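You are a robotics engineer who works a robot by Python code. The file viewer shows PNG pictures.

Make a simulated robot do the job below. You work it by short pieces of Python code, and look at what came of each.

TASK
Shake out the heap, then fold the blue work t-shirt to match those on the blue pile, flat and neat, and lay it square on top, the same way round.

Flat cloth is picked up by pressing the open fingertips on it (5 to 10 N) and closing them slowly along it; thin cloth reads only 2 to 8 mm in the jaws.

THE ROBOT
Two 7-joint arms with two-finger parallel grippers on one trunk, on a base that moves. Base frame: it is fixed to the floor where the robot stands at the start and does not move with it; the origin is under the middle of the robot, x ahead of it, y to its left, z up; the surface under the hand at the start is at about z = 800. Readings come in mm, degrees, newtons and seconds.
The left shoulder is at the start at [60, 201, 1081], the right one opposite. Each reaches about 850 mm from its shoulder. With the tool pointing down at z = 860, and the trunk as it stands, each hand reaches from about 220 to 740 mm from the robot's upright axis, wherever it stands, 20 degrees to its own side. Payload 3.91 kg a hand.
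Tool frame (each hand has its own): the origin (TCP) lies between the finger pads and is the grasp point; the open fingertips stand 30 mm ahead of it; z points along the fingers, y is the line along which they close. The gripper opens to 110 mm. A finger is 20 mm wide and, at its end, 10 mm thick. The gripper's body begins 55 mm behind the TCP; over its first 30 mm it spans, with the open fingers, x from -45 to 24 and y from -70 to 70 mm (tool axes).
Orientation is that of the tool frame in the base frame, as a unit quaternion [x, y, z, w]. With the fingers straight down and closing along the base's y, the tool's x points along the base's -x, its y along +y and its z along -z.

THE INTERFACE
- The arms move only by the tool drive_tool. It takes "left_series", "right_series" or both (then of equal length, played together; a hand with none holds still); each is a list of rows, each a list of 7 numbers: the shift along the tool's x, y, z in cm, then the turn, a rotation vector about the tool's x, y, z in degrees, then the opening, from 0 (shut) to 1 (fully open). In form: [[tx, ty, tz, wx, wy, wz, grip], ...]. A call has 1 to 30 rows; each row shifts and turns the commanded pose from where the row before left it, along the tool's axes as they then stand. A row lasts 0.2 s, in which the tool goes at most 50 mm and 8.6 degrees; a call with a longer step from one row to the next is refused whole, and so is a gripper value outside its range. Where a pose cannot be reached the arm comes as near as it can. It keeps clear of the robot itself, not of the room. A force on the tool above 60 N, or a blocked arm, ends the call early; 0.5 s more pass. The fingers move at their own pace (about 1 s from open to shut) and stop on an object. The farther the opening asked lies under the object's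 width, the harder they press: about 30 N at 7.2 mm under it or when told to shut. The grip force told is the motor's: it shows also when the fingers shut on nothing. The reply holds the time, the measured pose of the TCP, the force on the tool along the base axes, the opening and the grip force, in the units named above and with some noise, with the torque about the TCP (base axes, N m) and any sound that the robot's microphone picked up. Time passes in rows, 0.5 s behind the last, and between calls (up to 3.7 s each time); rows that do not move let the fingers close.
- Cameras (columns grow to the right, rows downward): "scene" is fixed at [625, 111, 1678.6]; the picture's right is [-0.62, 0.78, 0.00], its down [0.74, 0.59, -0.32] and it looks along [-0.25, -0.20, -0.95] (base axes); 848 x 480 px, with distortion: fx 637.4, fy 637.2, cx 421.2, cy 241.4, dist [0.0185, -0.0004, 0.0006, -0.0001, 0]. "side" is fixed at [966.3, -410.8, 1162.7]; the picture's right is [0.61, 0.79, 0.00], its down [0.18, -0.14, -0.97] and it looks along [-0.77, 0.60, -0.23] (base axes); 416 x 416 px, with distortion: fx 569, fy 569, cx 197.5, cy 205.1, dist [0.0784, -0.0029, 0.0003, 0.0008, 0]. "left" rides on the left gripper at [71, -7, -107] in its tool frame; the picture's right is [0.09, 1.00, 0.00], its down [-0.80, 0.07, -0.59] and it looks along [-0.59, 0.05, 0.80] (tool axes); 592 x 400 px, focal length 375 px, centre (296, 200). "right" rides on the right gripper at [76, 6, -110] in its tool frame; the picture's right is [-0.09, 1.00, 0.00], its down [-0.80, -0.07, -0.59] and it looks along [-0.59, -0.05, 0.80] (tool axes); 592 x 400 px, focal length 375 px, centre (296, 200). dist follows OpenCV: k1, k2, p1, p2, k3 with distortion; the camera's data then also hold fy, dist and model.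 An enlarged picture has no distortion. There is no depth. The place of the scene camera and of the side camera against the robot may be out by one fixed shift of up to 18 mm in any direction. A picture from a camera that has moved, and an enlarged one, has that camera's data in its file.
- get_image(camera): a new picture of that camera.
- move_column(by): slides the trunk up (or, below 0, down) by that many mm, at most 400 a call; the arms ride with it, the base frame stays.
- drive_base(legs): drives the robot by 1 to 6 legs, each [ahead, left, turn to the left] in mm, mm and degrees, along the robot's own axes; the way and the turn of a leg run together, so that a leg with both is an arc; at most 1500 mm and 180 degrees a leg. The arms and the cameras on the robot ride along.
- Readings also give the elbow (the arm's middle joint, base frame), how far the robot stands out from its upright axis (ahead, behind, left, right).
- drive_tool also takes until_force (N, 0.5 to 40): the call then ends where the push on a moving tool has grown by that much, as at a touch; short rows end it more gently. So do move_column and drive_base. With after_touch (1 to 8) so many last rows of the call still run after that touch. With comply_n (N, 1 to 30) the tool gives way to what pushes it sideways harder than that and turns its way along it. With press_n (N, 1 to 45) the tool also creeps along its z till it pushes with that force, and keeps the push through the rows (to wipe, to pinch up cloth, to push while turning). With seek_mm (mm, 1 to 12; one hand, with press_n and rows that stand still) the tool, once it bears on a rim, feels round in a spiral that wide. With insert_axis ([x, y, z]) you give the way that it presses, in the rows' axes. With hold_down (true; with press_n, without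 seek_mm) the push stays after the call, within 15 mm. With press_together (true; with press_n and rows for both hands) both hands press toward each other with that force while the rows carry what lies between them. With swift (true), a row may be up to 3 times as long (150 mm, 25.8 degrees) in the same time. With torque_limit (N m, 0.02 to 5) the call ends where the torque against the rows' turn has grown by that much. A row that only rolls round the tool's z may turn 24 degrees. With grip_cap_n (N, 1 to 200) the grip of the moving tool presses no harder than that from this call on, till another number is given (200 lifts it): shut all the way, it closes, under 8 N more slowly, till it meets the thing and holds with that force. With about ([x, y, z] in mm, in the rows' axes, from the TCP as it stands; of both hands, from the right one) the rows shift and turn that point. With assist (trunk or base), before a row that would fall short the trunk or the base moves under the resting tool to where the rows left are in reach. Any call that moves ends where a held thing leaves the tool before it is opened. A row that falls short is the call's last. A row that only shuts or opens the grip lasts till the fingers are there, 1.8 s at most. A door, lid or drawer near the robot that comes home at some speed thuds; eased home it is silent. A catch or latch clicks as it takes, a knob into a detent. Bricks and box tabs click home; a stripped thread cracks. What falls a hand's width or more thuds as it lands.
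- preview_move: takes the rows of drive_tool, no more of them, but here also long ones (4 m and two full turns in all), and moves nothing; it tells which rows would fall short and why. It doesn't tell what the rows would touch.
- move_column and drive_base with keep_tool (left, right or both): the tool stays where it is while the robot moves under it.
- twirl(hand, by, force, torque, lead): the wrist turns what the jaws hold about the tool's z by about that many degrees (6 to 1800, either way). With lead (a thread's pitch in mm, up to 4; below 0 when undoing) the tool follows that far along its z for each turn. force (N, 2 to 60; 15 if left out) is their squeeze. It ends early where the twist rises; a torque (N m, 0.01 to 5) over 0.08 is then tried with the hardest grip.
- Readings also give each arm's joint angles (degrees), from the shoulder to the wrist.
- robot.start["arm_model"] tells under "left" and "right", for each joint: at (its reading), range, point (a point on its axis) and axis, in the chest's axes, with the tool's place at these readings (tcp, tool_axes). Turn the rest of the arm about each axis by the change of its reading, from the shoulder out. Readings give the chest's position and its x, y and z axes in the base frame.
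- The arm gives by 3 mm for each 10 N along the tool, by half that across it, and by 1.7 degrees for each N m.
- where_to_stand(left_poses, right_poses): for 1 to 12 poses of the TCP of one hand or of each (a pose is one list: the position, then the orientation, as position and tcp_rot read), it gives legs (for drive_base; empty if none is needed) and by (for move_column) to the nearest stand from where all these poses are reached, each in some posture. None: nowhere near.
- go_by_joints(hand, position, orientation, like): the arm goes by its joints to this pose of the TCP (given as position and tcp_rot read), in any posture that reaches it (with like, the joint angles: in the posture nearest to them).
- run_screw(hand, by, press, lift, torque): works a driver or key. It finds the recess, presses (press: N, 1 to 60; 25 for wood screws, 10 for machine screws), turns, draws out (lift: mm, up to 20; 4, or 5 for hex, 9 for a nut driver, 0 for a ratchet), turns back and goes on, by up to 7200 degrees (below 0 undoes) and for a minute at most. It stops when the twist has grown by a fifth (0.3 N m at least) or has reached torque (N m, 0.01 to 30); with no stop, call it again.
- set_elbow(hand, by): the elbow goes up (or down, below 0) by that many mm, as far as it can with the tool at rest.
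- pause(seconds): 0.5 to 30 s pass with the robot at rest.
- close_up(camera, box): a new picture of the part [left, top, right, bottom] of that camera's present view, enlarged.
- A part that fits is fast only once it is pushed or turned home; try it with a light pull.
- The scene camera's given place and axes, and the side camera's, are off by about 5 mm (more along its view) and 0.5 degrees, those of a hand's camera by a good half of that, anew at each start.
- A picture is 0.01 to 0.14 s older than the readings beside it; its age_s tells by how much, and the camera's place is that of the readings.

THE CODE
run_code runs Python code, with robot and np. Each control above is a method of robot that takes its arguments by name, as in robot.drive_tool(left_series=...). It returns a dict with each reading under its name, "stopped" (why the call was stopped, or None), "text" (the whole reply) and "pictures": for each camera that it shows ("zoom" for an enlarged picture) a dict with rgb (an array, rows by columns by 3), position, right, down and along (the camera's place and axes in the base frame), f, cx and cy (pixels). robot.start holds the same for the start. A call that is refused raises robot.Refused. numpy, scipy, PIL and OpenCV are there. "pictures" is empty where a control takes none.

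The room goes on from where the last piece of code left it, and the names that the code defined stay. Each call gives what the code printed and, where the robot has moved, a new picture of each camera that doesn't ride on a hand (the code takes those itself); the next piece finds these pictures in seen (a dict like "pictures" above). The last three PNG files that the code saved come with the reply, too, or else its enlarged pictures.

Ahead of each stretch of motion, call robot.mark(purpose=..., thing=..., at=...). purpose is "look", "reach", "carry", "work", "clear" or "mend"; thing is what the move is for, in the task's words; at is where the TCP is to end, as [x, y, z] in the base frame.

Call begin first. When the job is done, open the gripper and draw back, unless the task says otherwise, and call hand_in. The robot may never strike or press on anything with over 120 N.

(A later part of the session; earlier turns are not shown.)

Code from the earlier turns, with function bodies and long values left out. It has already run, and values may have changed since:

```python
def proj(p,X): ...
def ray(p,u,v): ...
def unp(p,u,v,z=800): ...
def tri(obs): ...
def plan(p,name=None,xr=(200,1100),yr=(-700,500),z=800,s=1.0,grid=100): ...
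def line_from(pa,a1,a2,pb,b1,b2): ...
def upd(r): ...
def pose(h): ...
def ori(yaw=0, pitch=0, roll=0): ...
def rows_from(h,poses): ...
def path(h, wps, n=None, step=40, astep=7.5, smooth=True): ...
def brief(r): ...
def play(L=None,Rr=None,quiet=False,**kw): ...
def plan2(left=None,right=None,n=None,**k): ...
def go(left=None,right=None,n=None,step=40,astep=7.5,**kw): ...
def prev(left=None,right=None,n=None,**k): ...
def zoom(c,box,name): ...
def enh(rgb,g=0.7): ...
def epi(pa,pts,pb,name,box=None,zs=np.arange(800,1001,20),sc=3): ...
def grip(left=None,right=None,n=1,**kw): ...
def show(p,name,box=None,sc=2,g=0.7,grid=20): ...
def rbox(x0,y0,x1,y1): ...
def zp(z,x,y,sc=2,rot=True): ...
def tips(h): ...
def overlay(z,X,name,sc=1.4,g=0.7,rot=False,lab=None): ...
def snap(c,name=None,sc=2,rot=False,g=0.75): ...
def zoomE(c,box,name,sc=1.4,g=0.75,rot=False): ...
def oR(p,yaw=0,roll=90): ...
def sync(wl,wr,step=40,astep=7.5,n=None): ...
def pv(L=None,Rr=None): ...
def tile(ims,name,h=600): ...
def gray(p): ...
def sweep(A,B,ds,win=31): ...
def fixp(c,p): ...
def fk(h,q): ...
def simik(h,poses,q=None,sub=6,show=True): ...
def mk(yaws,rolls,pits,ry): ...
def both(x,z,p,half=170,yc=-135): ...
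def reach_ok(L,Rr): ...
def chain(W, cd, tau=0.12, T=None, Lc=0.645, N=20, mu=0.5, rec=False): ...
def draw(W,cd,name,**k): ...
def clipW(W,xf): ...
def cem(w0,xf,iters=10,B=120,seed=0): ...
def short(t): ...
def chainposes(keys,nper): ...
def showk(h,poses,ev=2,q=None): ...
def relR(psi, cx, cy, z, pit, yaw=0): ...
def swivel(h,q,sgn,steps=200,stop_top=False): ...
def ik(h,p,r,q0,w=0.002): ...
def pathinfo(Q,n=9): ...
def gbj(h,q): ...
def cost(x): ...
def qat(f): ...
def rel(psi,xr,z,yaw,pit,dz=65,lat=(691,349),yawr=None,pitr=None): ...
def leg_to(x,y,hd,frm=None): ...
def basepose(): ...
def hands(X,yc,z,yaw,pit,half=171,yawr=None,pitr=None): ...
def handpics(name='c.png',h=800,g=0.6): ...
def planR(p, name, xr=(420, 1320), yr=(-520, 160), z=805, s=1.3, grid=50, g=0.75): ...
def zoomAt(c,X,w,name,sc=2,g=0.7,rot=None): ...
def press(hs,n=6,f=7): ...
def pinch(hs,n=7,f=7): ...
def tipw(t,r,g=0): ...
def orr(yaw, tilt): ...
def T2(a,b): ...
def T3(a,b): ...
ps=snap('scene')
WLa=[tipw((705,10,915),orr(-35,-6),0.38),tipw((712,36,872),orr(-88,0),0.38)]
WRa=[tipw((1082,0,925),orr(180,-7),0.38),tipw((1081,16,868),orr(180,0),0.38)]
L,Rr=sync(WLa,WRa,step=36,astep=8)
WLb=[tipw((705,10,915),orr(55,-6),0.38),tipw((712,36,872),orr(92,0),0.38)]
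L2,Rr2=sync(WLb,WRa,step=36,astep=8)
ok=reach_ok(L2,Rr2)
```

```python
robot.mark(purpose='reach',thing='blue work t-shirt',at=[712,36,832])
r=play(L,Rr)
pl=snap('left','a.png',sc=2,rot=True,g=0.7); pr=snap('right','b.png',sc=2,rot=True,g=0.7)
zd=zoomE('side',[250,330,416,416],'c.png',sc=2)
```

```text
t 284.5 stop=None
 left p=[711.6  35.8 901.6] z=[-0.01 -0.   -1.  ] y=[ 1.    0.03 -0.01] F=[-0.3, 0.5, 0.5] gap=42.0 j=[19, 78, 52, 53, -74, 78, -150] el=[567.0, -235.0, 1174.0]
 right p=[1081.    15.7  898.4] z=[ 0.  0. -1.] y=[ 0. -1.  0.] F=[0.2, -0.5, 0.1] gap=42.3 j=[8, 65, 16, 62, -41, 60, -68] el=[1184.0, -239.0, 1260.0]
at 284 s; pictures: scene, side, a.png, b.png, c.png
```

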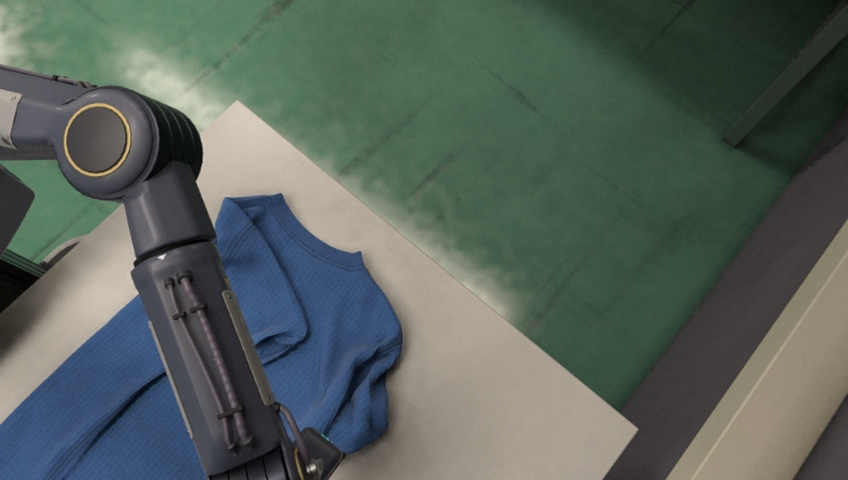

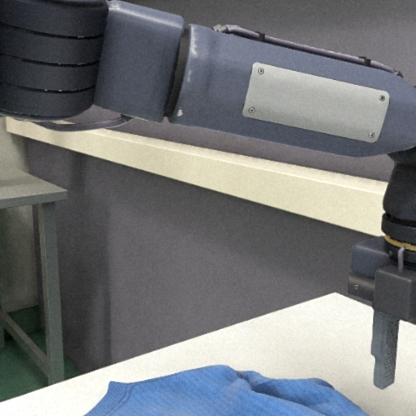

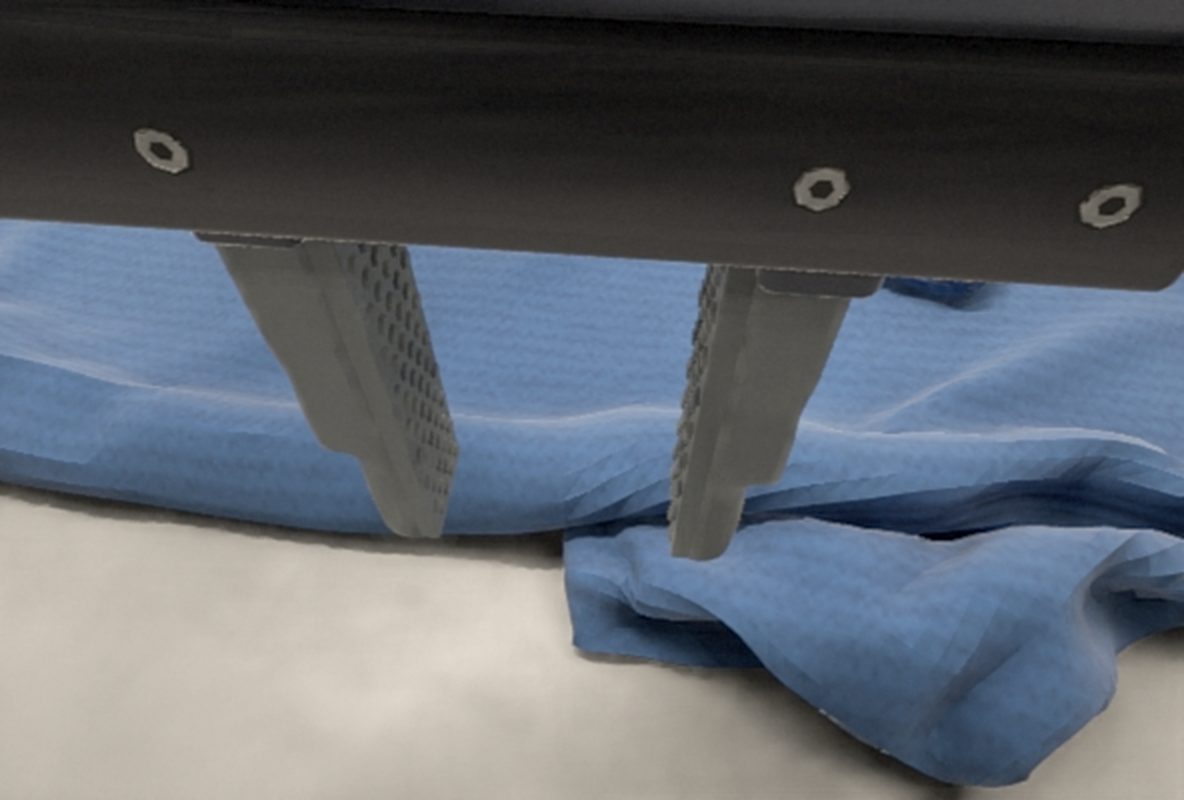

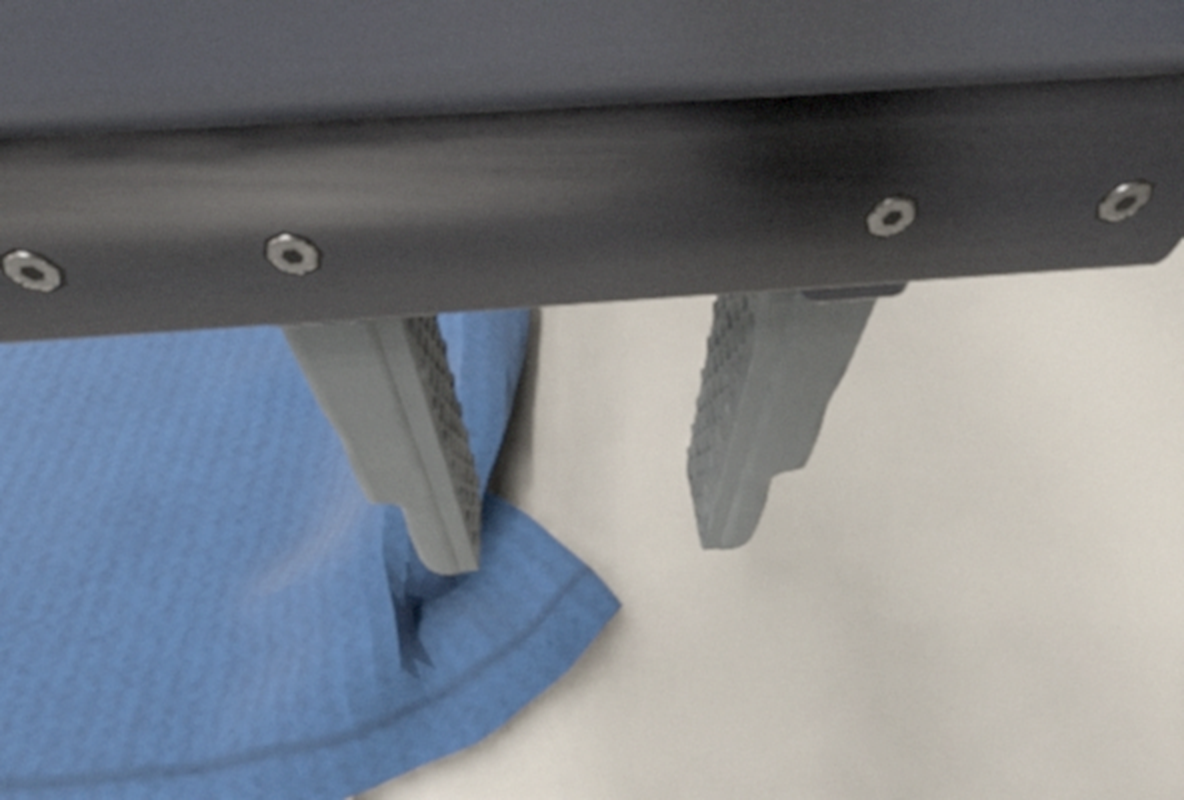

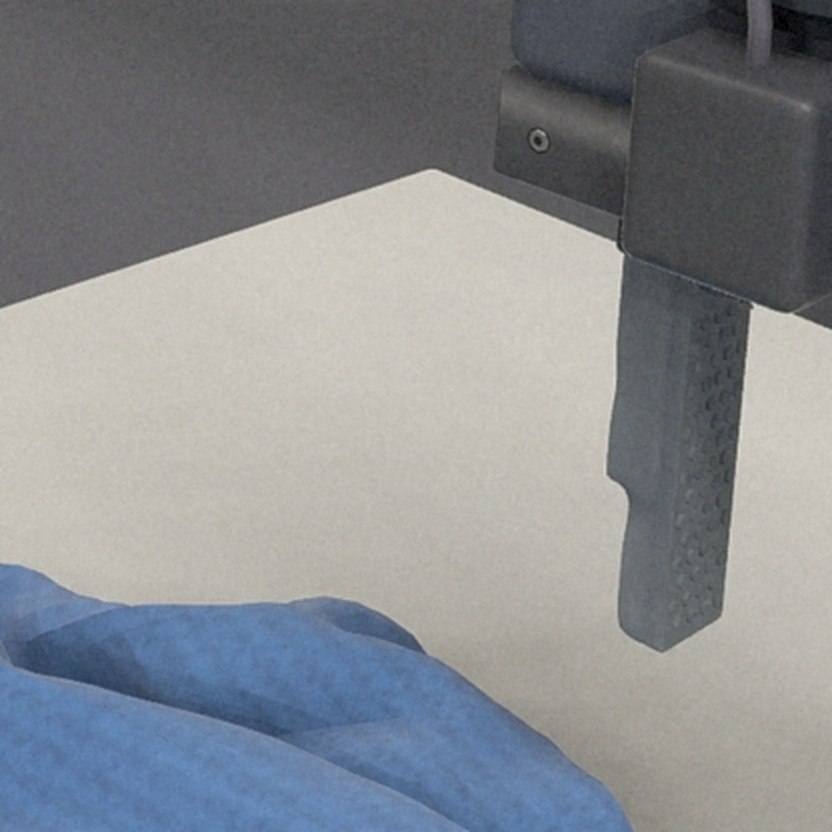

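```python
zl=zoomE('left',[170,20,400,175],None)
zr=zoomE('right',[220,20,450,175],None)
for z in (803,810,820):
    print(z,[np.round(unp(*zp(pl,*v),z=z)[:2]).astype(int).tolist() for v in [(575,648),(565,540),(640,612),(760,667),(700,640),(560,570)]], [np.round(unp(*zp(pr,*v),z=z)[:2]).astype(int).tolist() for v in [(620,605),(490,493),(425,665),(500,725),(360,797),(445,590)]])
def fp(c,r_,g): return [np.array(c,float)+r_.apply([sx,sy*(g/2+th),0]) for sy in(-1,1) for sx in(-10,10) for th in (0,10)]
overlay(zl,fp((709,33,803),orr(-88,0),42),'a.png',sc=2,rot=True,g=0.6)
overlay(zr,fp((1083,17,803),orr(180,0),42),'b.png',sc=2,rot=True,g=0.7)
```

```text
803 [[711, 42], [718, 11], [694, 30], [662, 41], [678, 35], [718, 20]] [[1076, 26], [1037, -11], [1088, -28], [1105, -9], [1119, -43], [1068, -24]]
810 [[710, 44], [717, 14], [694, 32], [663, 43], [678, 38], [717, 23]] [[1079, 25], [1041, -10], [1091, -27], [1107, -8], [1120, -41], [1071, -22]]
820 [[710, 47], [716, 19], [695, 36], [665, 46], [680, 41], [716, 27]] [[1083, 24], [1047, -9], [1094, -25], [1109, -7], [1122, -38], [1075, -21]]
at 284 s; pictures: a.png, b.png
```

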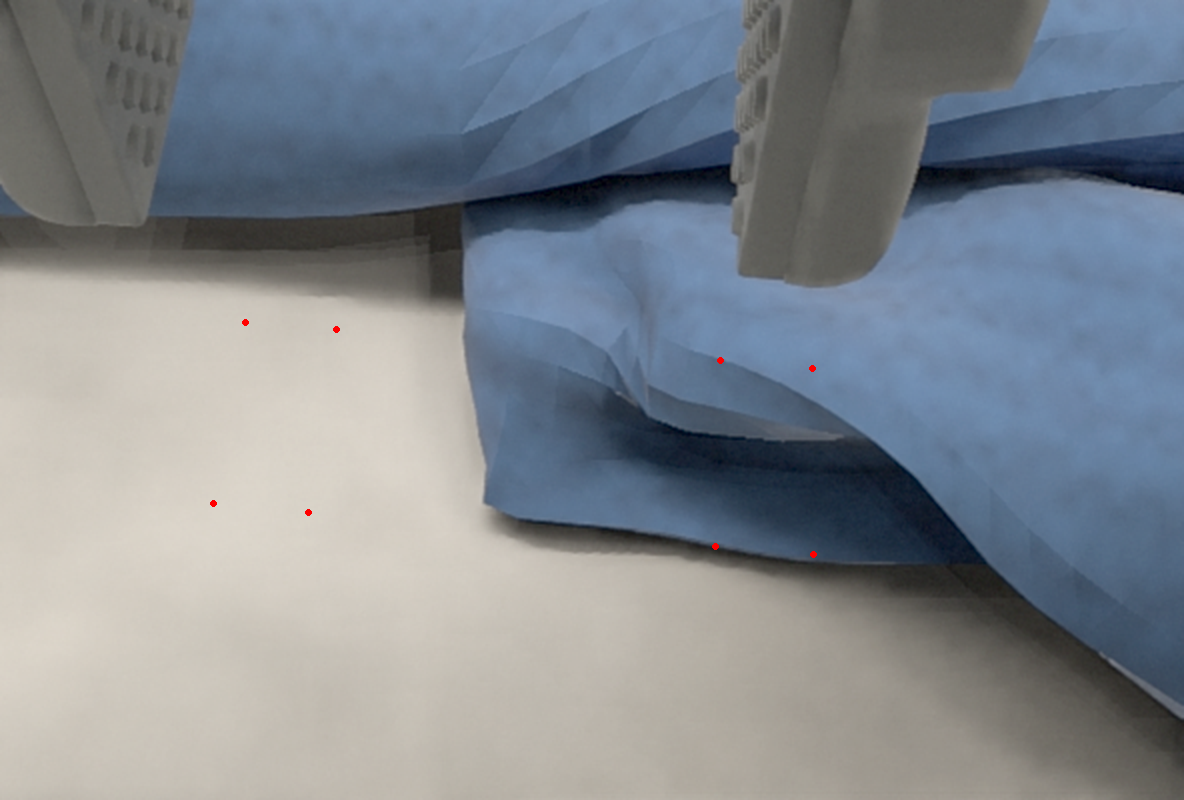

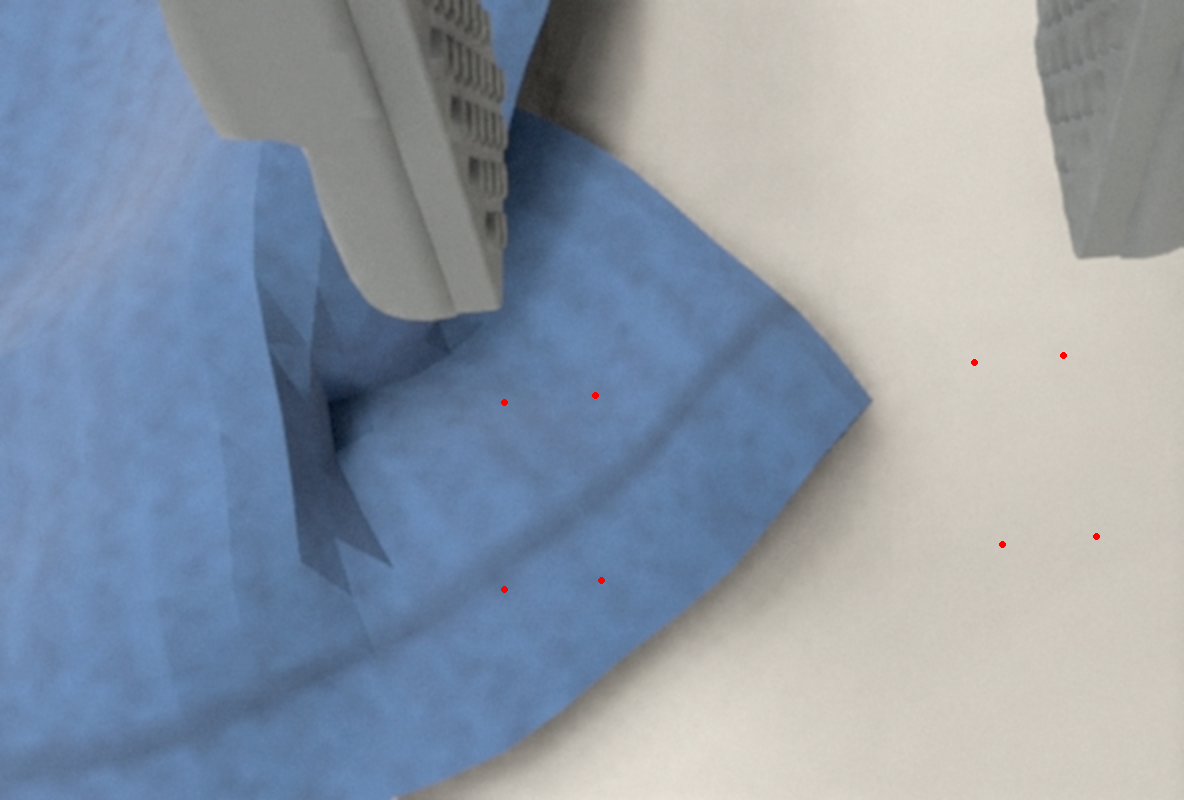

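```python
WLa=[tipw((710,35,840),orr(-85,0),0.38),tipw((709,34,809),orr(-82,0),0.38)]
WRa=[tipw((1070,12,838),orr(208,0),0.38),tipw((1066.5,11,809),orr(220,0),0.38)]
L,Rr=sync(WLa,WRa,step=20,astep=7); print(len(L)); ok=reach_ok(L,Rr); print(ok); assert ok[0]
r=play(L,Rr)
press(['left','right'])
zl=zoomE('left',[150,20,450,222],'a.png',sc=2,rot=True,g=0.6)
zr=zoomE('right',[170,20,470,222],'b.png',sc=2,rot=True,g=0.7)
```

```text
6
(True, 'every row is in reach')
t 286.2 stop=None
 left p=[709.7  34.3 838.6] z=[ 0.  0. -1.] y=[0.99 0.14 0.  ] F=[-0.2, 0.2, 0.1] gap=42.0 j=[19, 83, 48, 51, -75, 72, -144] el=[572.0, -232.0, 1142.0]
 right p=[1066.3   11.5  838.8] z=[ 0.  0. -1.] y=[ 0.65 -0.76  0.  ] F=[0.5, -1.0, -0.2] gap=42.3 j=[11, 73, 20, 61, -49, 57, -103] el=[1184.0, -225.0, 1216.0]
t 287.6 stop=None
 left p=[709.5  34.3 832.2] z=[-0.  0. -1.] y=[ 0.99  0.14 -0.  ] F=[-0.1, 0.8, 6.7] gap=41.7 j=[19, 84, 48, 50, -76, 72, -145] el=[575.0, -231.0, 1138.0]
 right p=[1066.    11.5  832. ] z=[ 0.01 -0.   -1.  ] y=[ 0.64 -0.77  0.01] F=[0.1, -1.4, 6.5] gap=42.3 j=[11, 74, 20, 60, -49, 57, -103] el=[1182.0, -223.0, 1210.0]
at 288 s; pictures: scene, side, a.png, b.png
```

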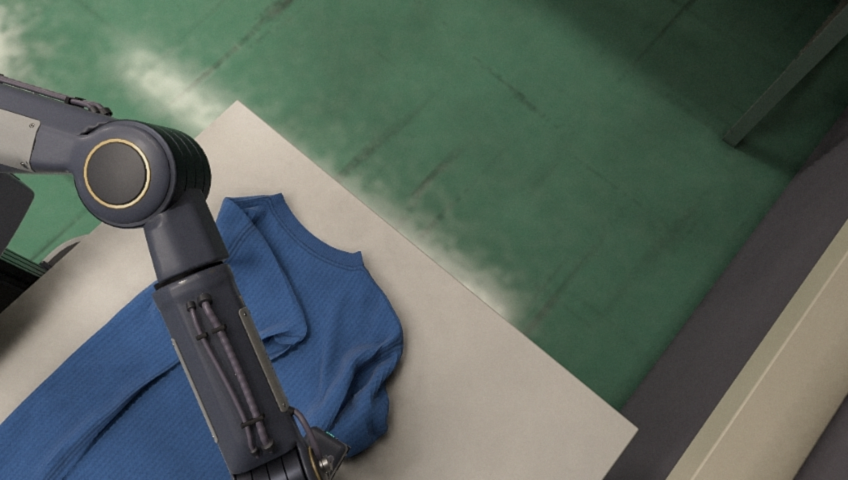

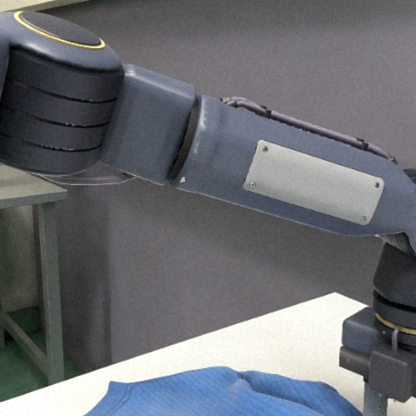

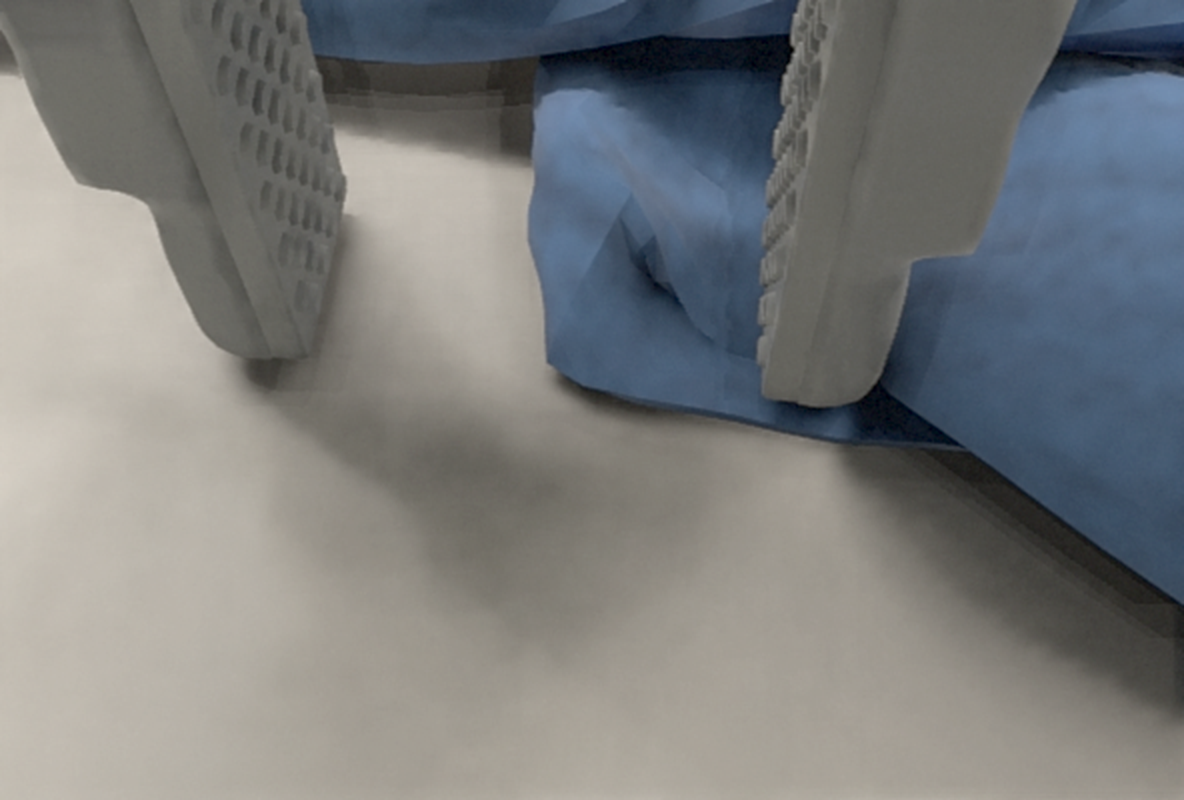

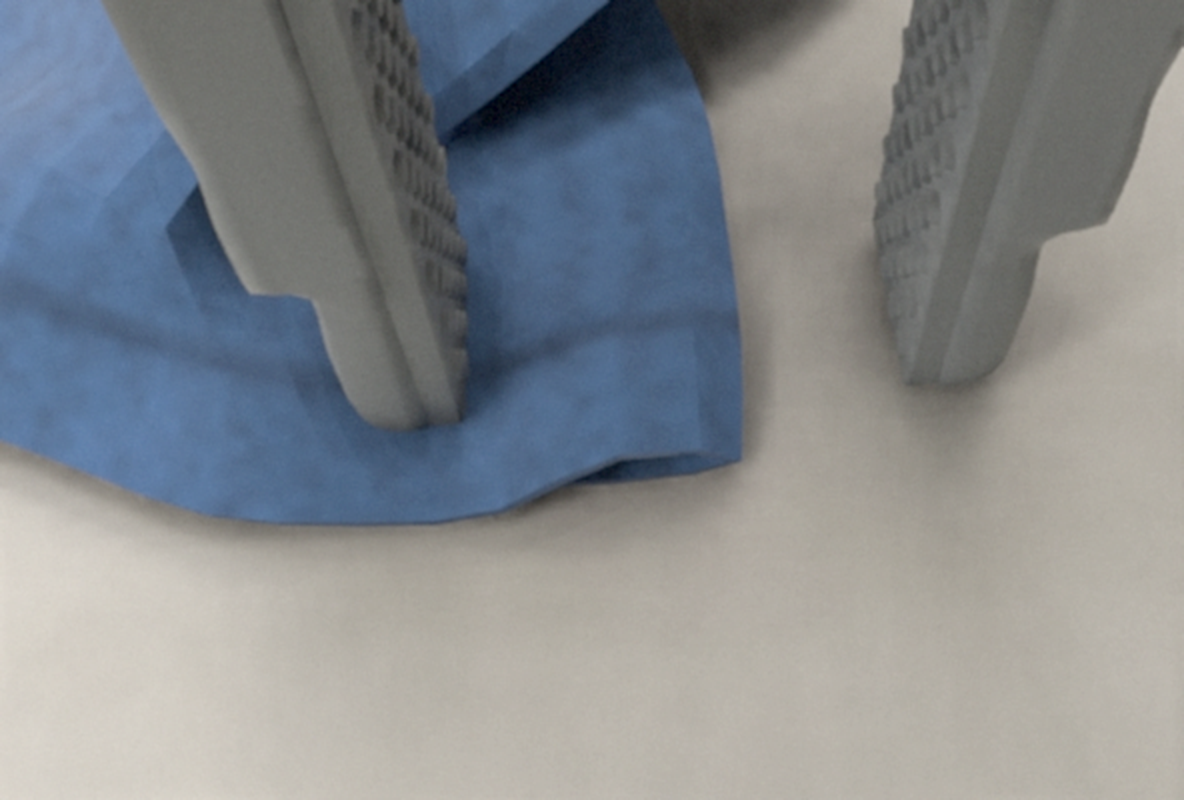

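```python
pinch(['left','right'])
zl=zoomE('left',[150,20,450,222],'a.png',sc=2,rot=True,g=0.6)
zr=zoomE('right',[170,20,470,222],'b.png',sc=2,rot=True,g=0.7)
```

```text
t 291.8 stop=None
 left p=[709.1  34.6 832.3] z=[-0.  0. -1.] y=[ 0.99  0.14 -0.  ] F=[-1.4, 0.0, 6.8] gap=3.1 j=[19, 84, 48, 50, -75, 71, -145] el=[575.0, -231.0, 1138.0]
 right p=[1066.9   11.8  832.2] z=[ 0.    0.01 -1.  ] y=[ 0.64 -0.76 -0.  ] F=[0.4, -1.3, 6.5] gap=2.5 j=[11, 74, 20, 60, -49, 56, -103] el=[1183.0, -224.0, 1211.0]
at 292 s; pictures: scene, side, a.png, b.png
```

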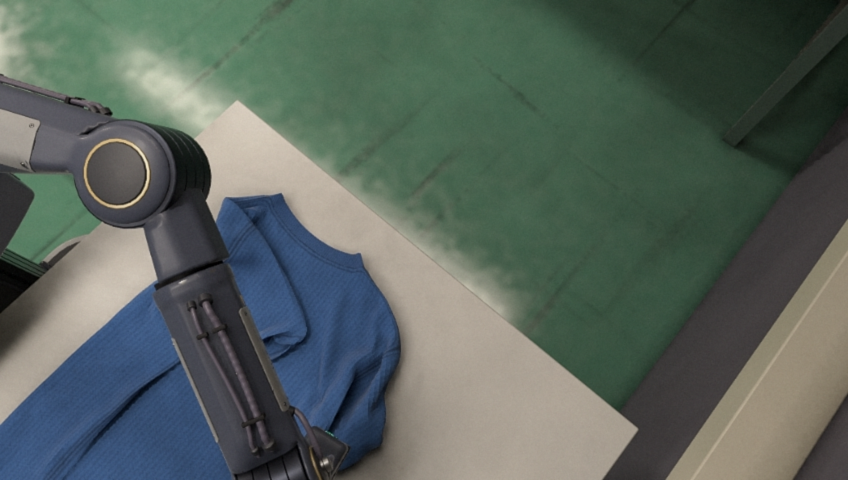

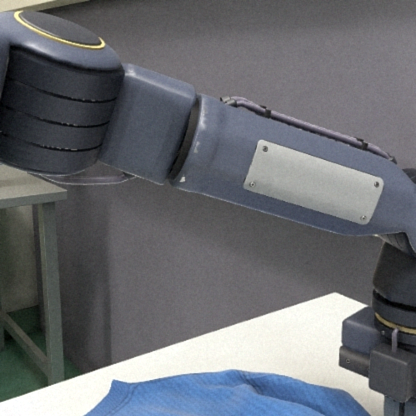

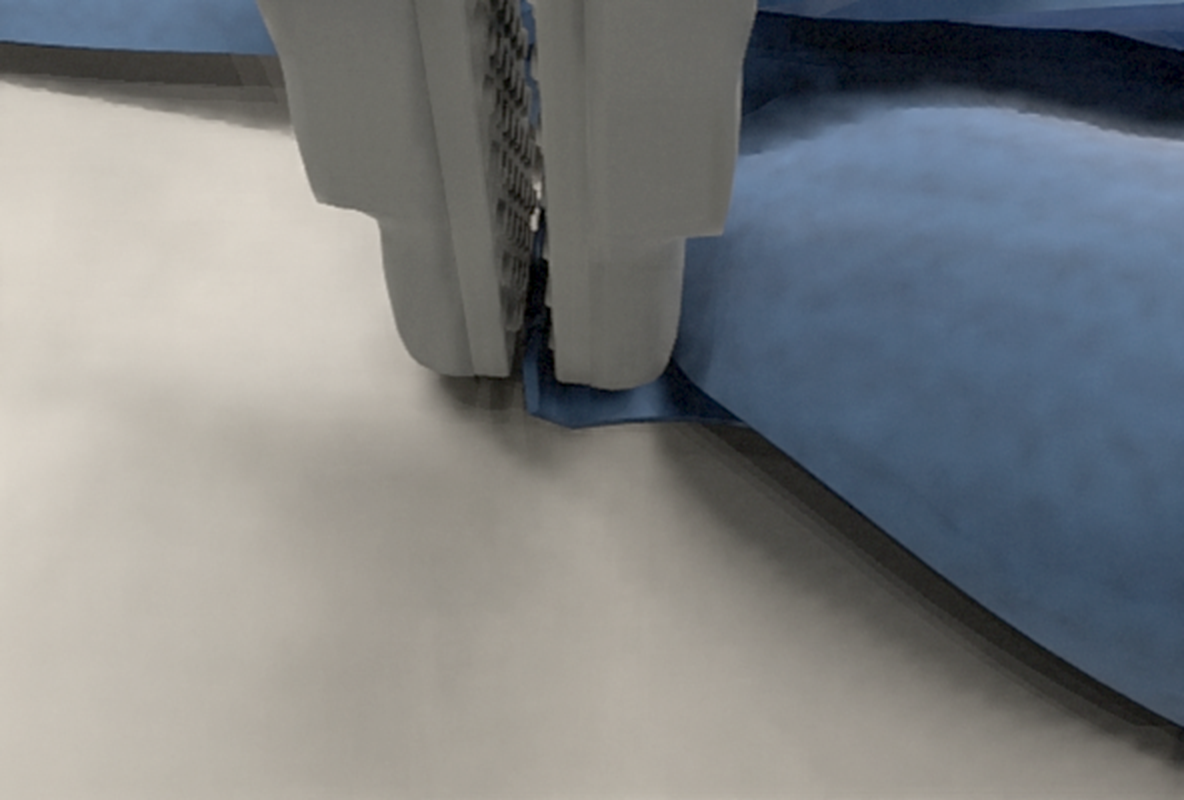

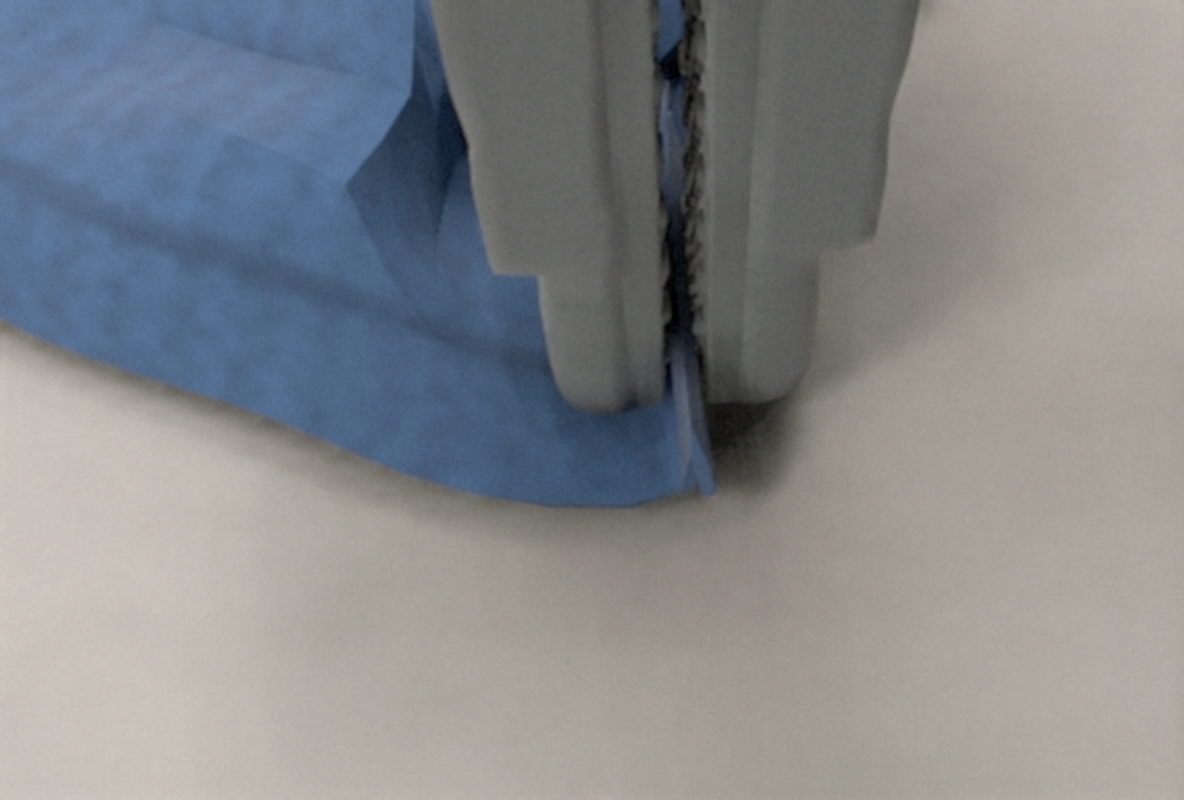

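```python
robot.mark(purpose='work',thing='blue work t-shirt',at=[592,-272,845])
WLa=[tipw((700,45,835),orr(-75,-3)),tipw((660,75,880),orr(-52,-10)),tipw((612,92,912),orr(-28,-14))]
WRa=[tipw((1075,12,822),orr(212,0)),tipw((1090,12,840),orr(195,-2)),tipw((1100,8,852),orr(182,-3))]
L,Rr=sync(WLa,WRa,step=22,astep=7); print(len(L)); ok=reach_ok(L,Rr); print(ok); assert ok[0]; showk('left',L)
r=play(L,Rr)
ps=snap('scene'); planR(ps,'a.png',xr=(400,950),yr=(-400,200),z=812,s=1.7,grid=25)
pl,pr=handpics('c.png')
```

```text
9
(True, 'every row is in reach')
[  20   80   48   52  -75   71 -136] el [-333  368 1160] tcp [-198  649  869]
[  22   77   49   53  -75   69 -125] el [-345  361 1175] tcp [-220  663  893]
[  23   74   49   53  -74   67 -115] el [-356  354 1187] tcp [-243  675  915]
[  25   72   49   52  -73   66 -105] el [-366  347 1195] tcp [-270  683  933]
t 294.1 stop=None
 left p=[612.7  84.5 937.1] z=[ 0.01  0.24 -0.97] y=[0.46 0.86 0.22] F=[2.4, -0.3, 0.0] gap=2.8 j=[25, 71, 48, 52, -71, 65, -100] el=[524.0, -261.0, 1202.0]
 right p=[1098.3    6.3  879.3] z=[-0.01  0.05 -1.  ] y=[ 0.03 -1.   -0.05] F=[-2.8, -0.2, 0.2] gap=2.5 j=[11, 64, 14, 68, -42, 53, -69] el=[1197.0, -244.0, 1264.0]
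at 295 s; pictures: scene, side, a.png, c.png
```

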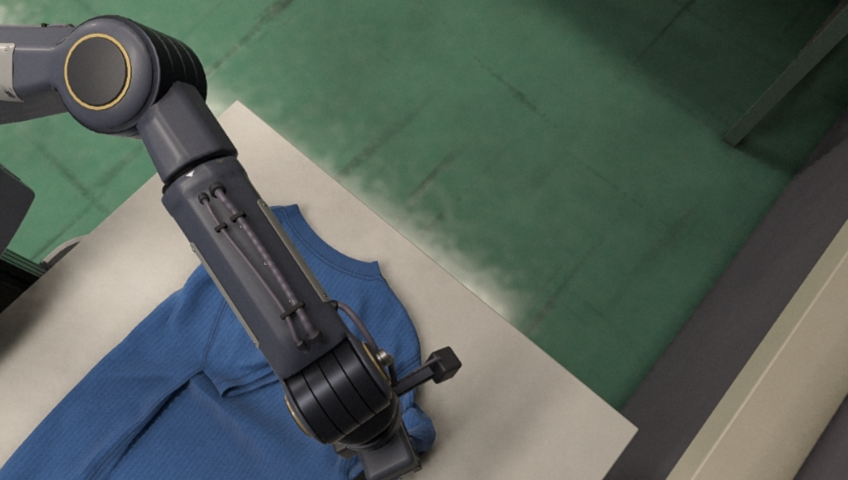

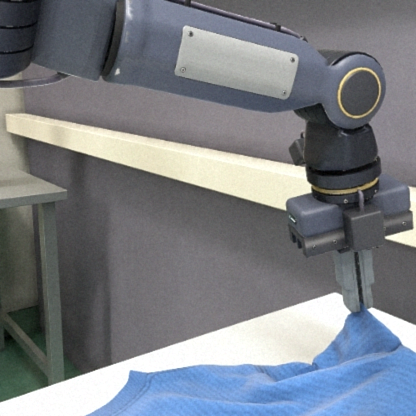

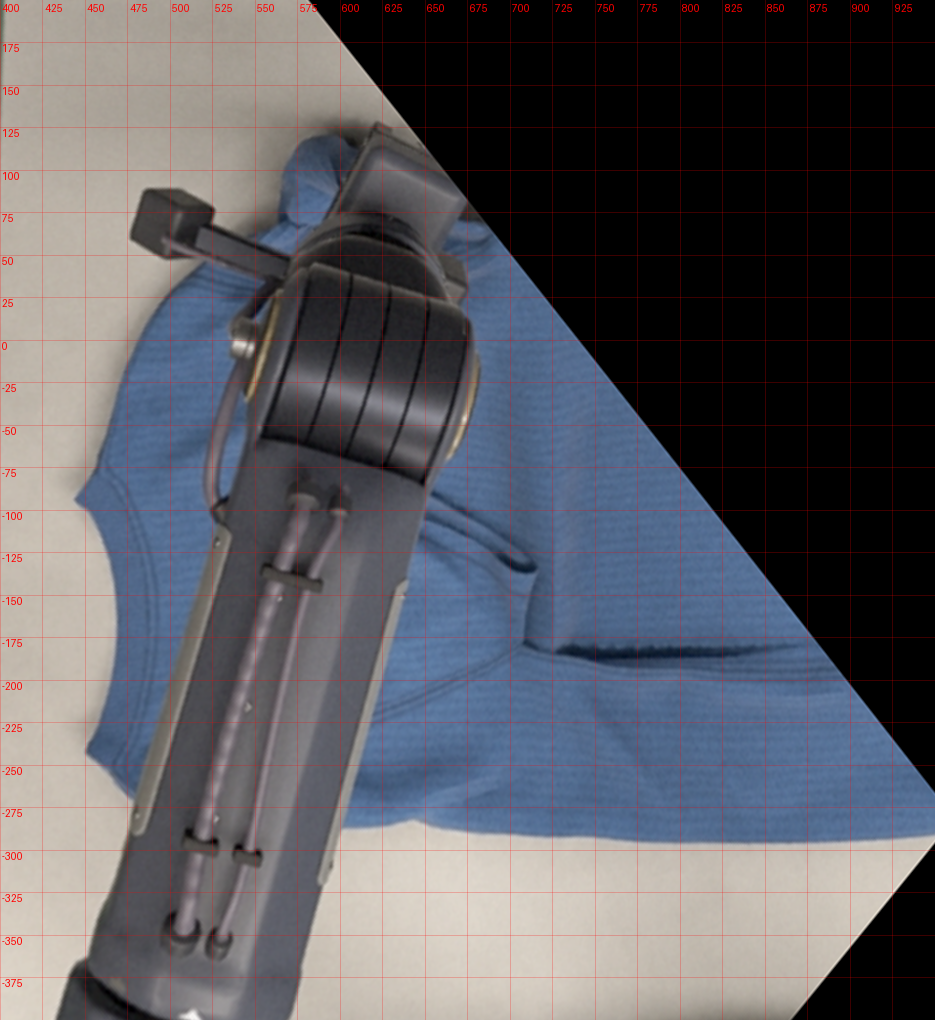

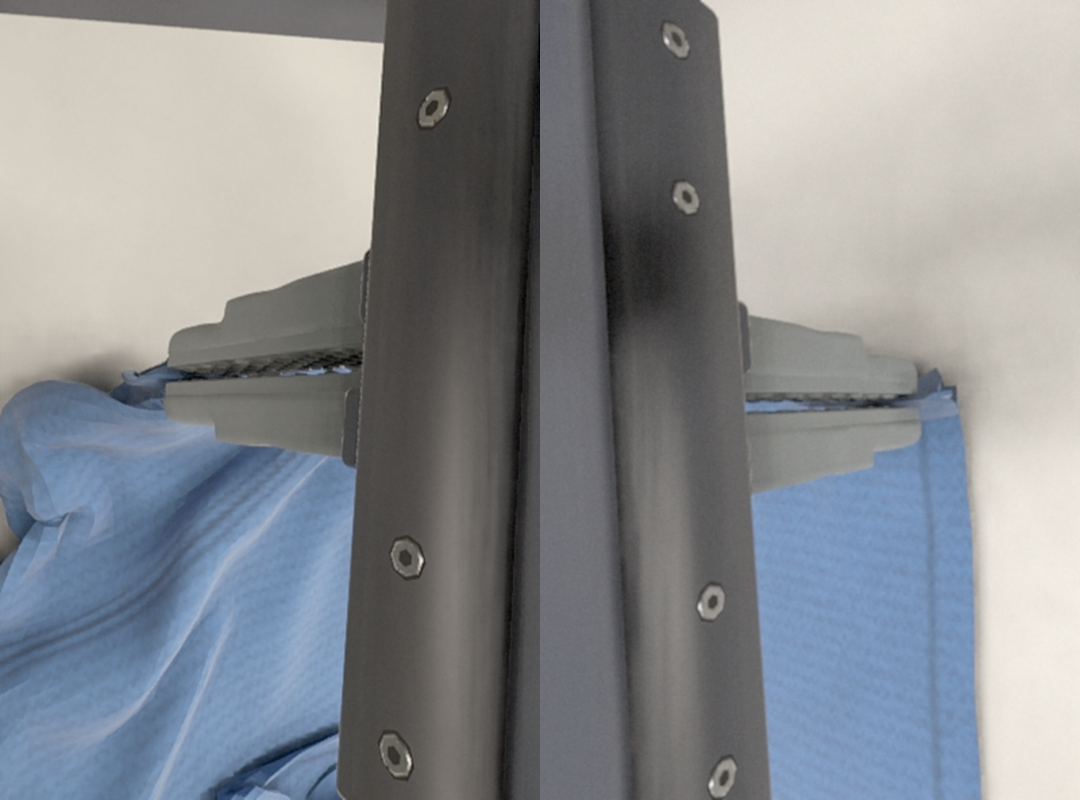

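```python
robot.mark(purpose='mend',thing='blue work t-shirt',at=[700,55,945])
WLa=[tipw((660,80,918),orr(-45,-10)),tipw((700,62,918),orr(-62,-6))]
L,Rr=sync(WLa,[(None,None,None)]*2,step=24,astep=7); print(len(L)); ok=reach_ok(L,None); print(ok); assert ok[0]
r=play(L,None)
ps=snap('scene'); planR(ps,'a.png',xr=(400,970),yr=(-400,200),z=812,s=1.7,grid=25)
pl,pr=handpics('c.png')
planR(pr,'b.png',xr=(900,1200),yr=(-250,100),z=808,s=2.6,grid=25,g=0.7)
```

```text
6
(True, 'every row is in reach')
t 296.5 stop=None
 left p=[699.1  58.5 947.7] z=[-0.01  0.11 -0.99] y=[0.88 0.47 0.04] F=[-0.6, 0.5, 0.2] gap=3.1 j=[18, 72, 49, 53, -72, 75, -125] el=[563.0, -242.0, 1207.0]
 right p=[1099.7    6.3  878.6] z=[-0.    0.04 -1.  ] y=[ 0.03 -1.   -0.04] F=[-0.1, -0.7, -0.1] gap=2.5 j=[11, 64, 14, 68, -42, 53, -69] el=[1197.0, -244.0, 1263.0]
at 297 s; pictures: scene, side, a.png, c.png, b.png
```

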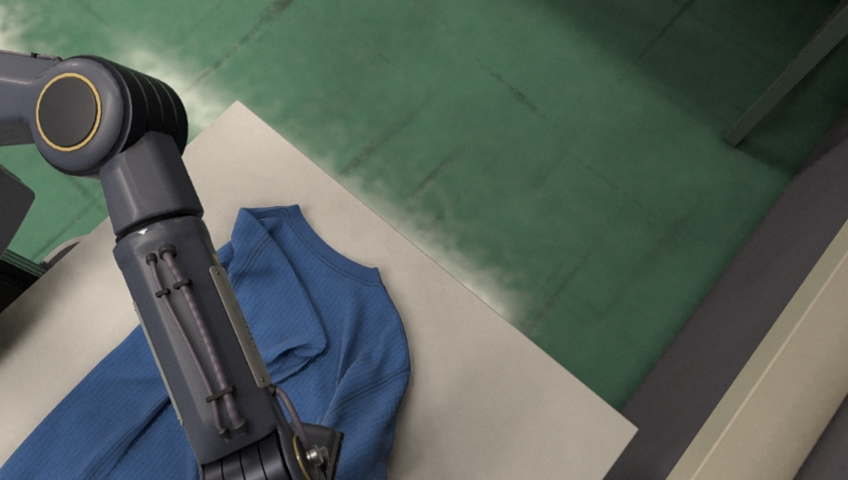

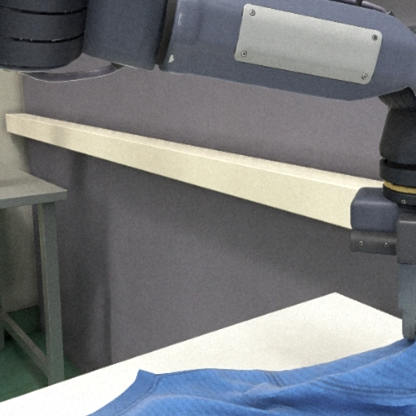

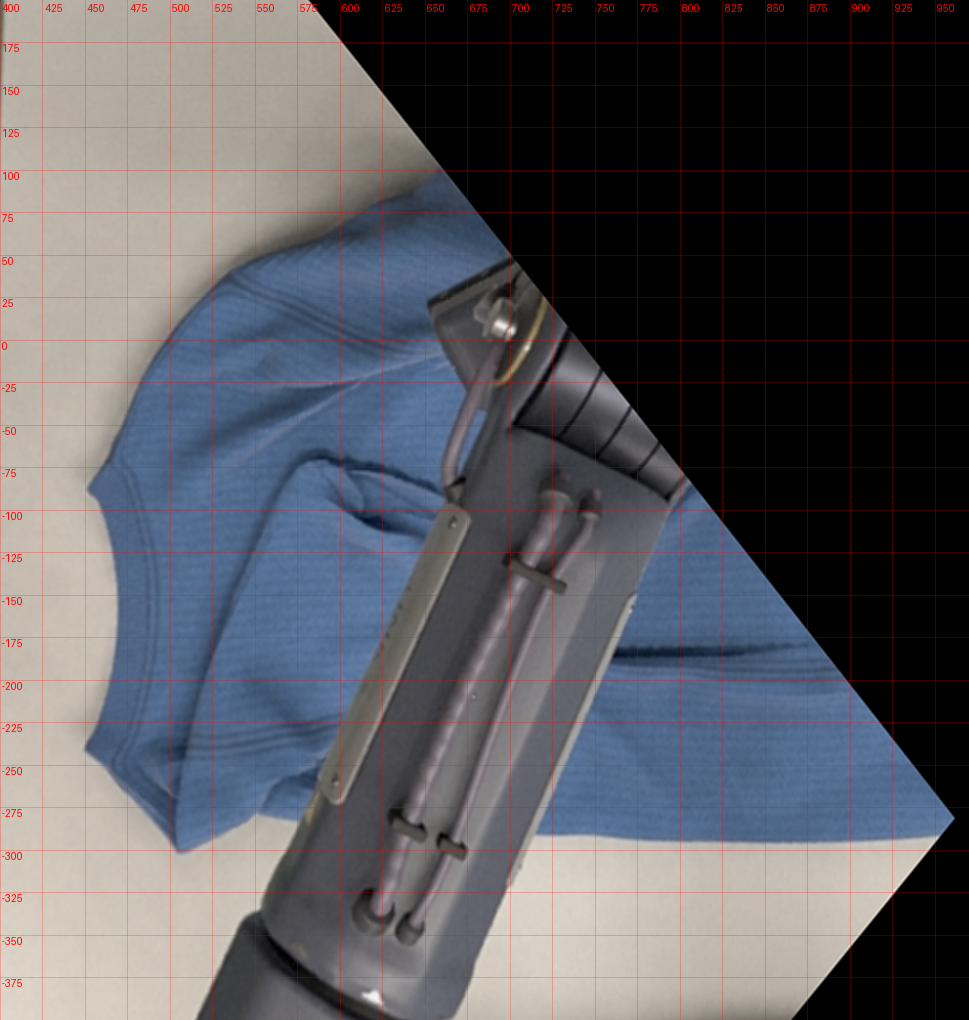

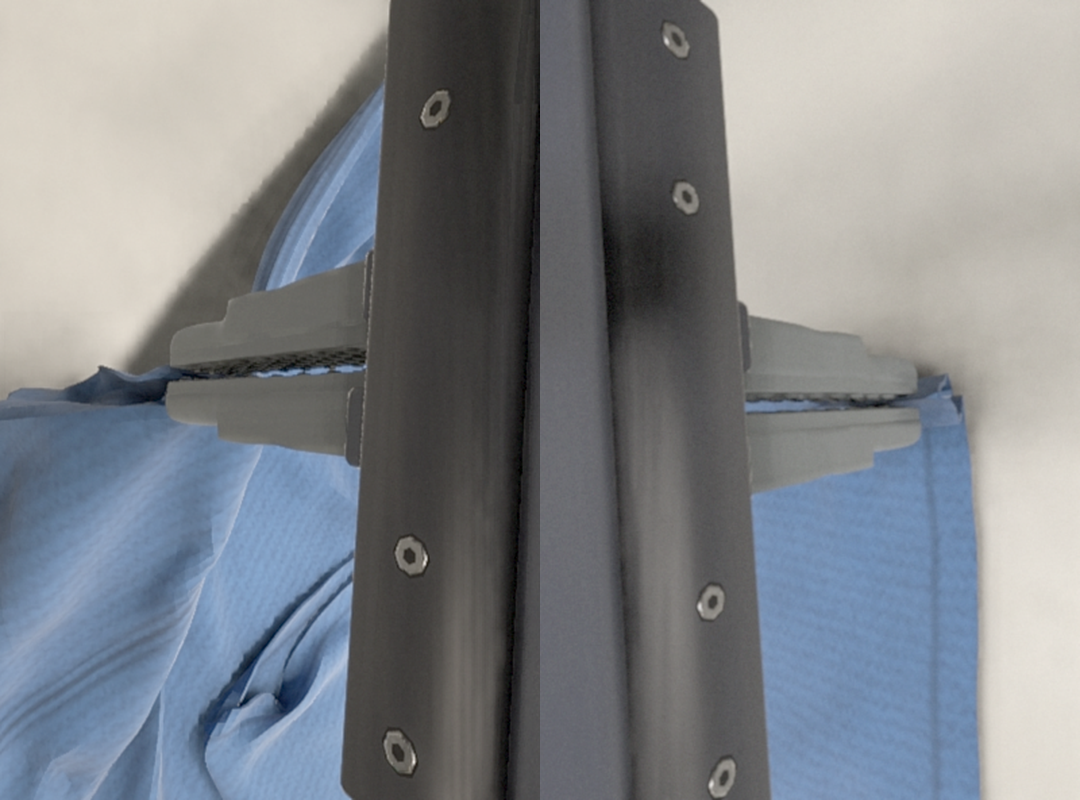

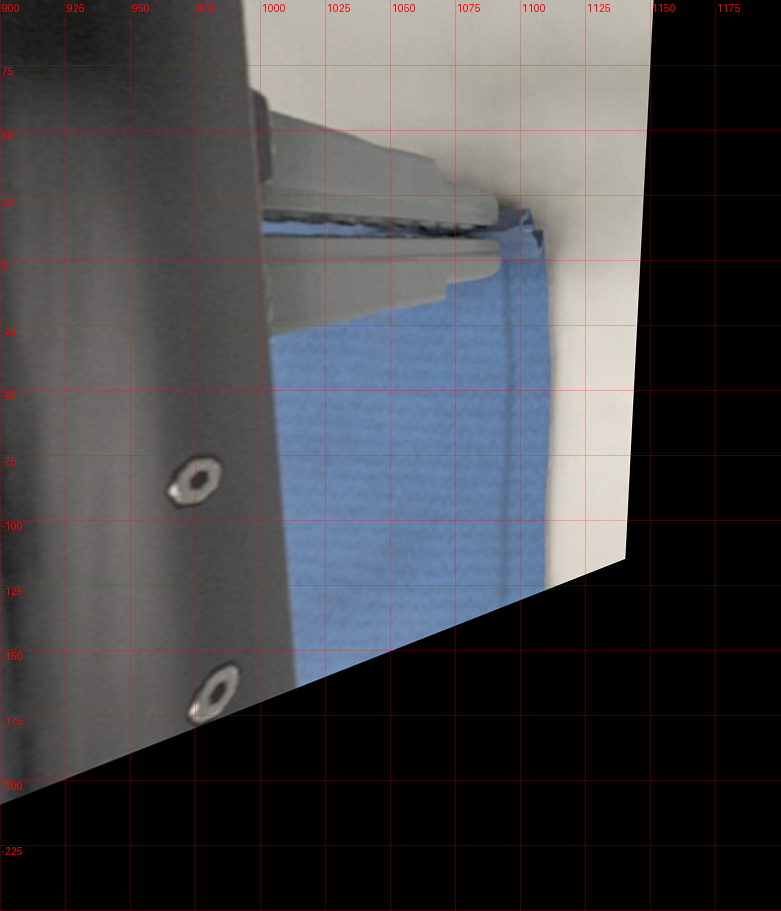

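```python
robot.mark(purpose='work',thing='blue work t-shirt',at=[700,-165,845])
WLa=[tipw((701,25,934),orr(-35,-6)),tipw((702,-22,941),orr(-8,-8)),tipw((702,-70,932),orr(10,-11))]
WRa=[tipw((1098,0,860),orr(180,-4)),tipw((1097,-20,866),orr(180,-3)),tipw((1096,-42,862),orr(180,0))]
L,Rr=sync(WLa,WRa,step=24,astep=7.5); print(len(L)); ok=reach_ok(L,Rr); print(ok); assert ok[0]
r=play(L,Rr)
ps=snap('scene'); planR(ps,'a.png',xr=(400,970),yr=(-400,200),z=812,s=1.7,grid=25)
pl,pr=handpics('c.png')
planR(pr,'b.png',xr=(900,1200),yr=(-280,100),z=808,s=2.6,grid=25,g=0.7)
```

```text
10
(True, 'every row is in reach')
t 299.0 stop=None
 left p=[701.4 -76.2 961.1] z=[ 0.    0.19 -0.98] y=[-0.17  0.97  0.18] F=[-0.4, 0.9, 0.2] gap=2.8 j=[28, 51, 44, 97, -72, 56, -31] el=[503.0, -316.0, 1301.0]
 right p=[1096.   -42.6  891.6] z=[ 0.  0. -1.] y=[-0. -1. -0.] F=[0.0, -0.3, 0.0] gap=2.5 j=[10, 58, 13, 80, -42, 50, -63] el=[1202.0, -261.0, 1297.0]
at 301 s; pictures: scene, side, a.png, c.png, b.png
```

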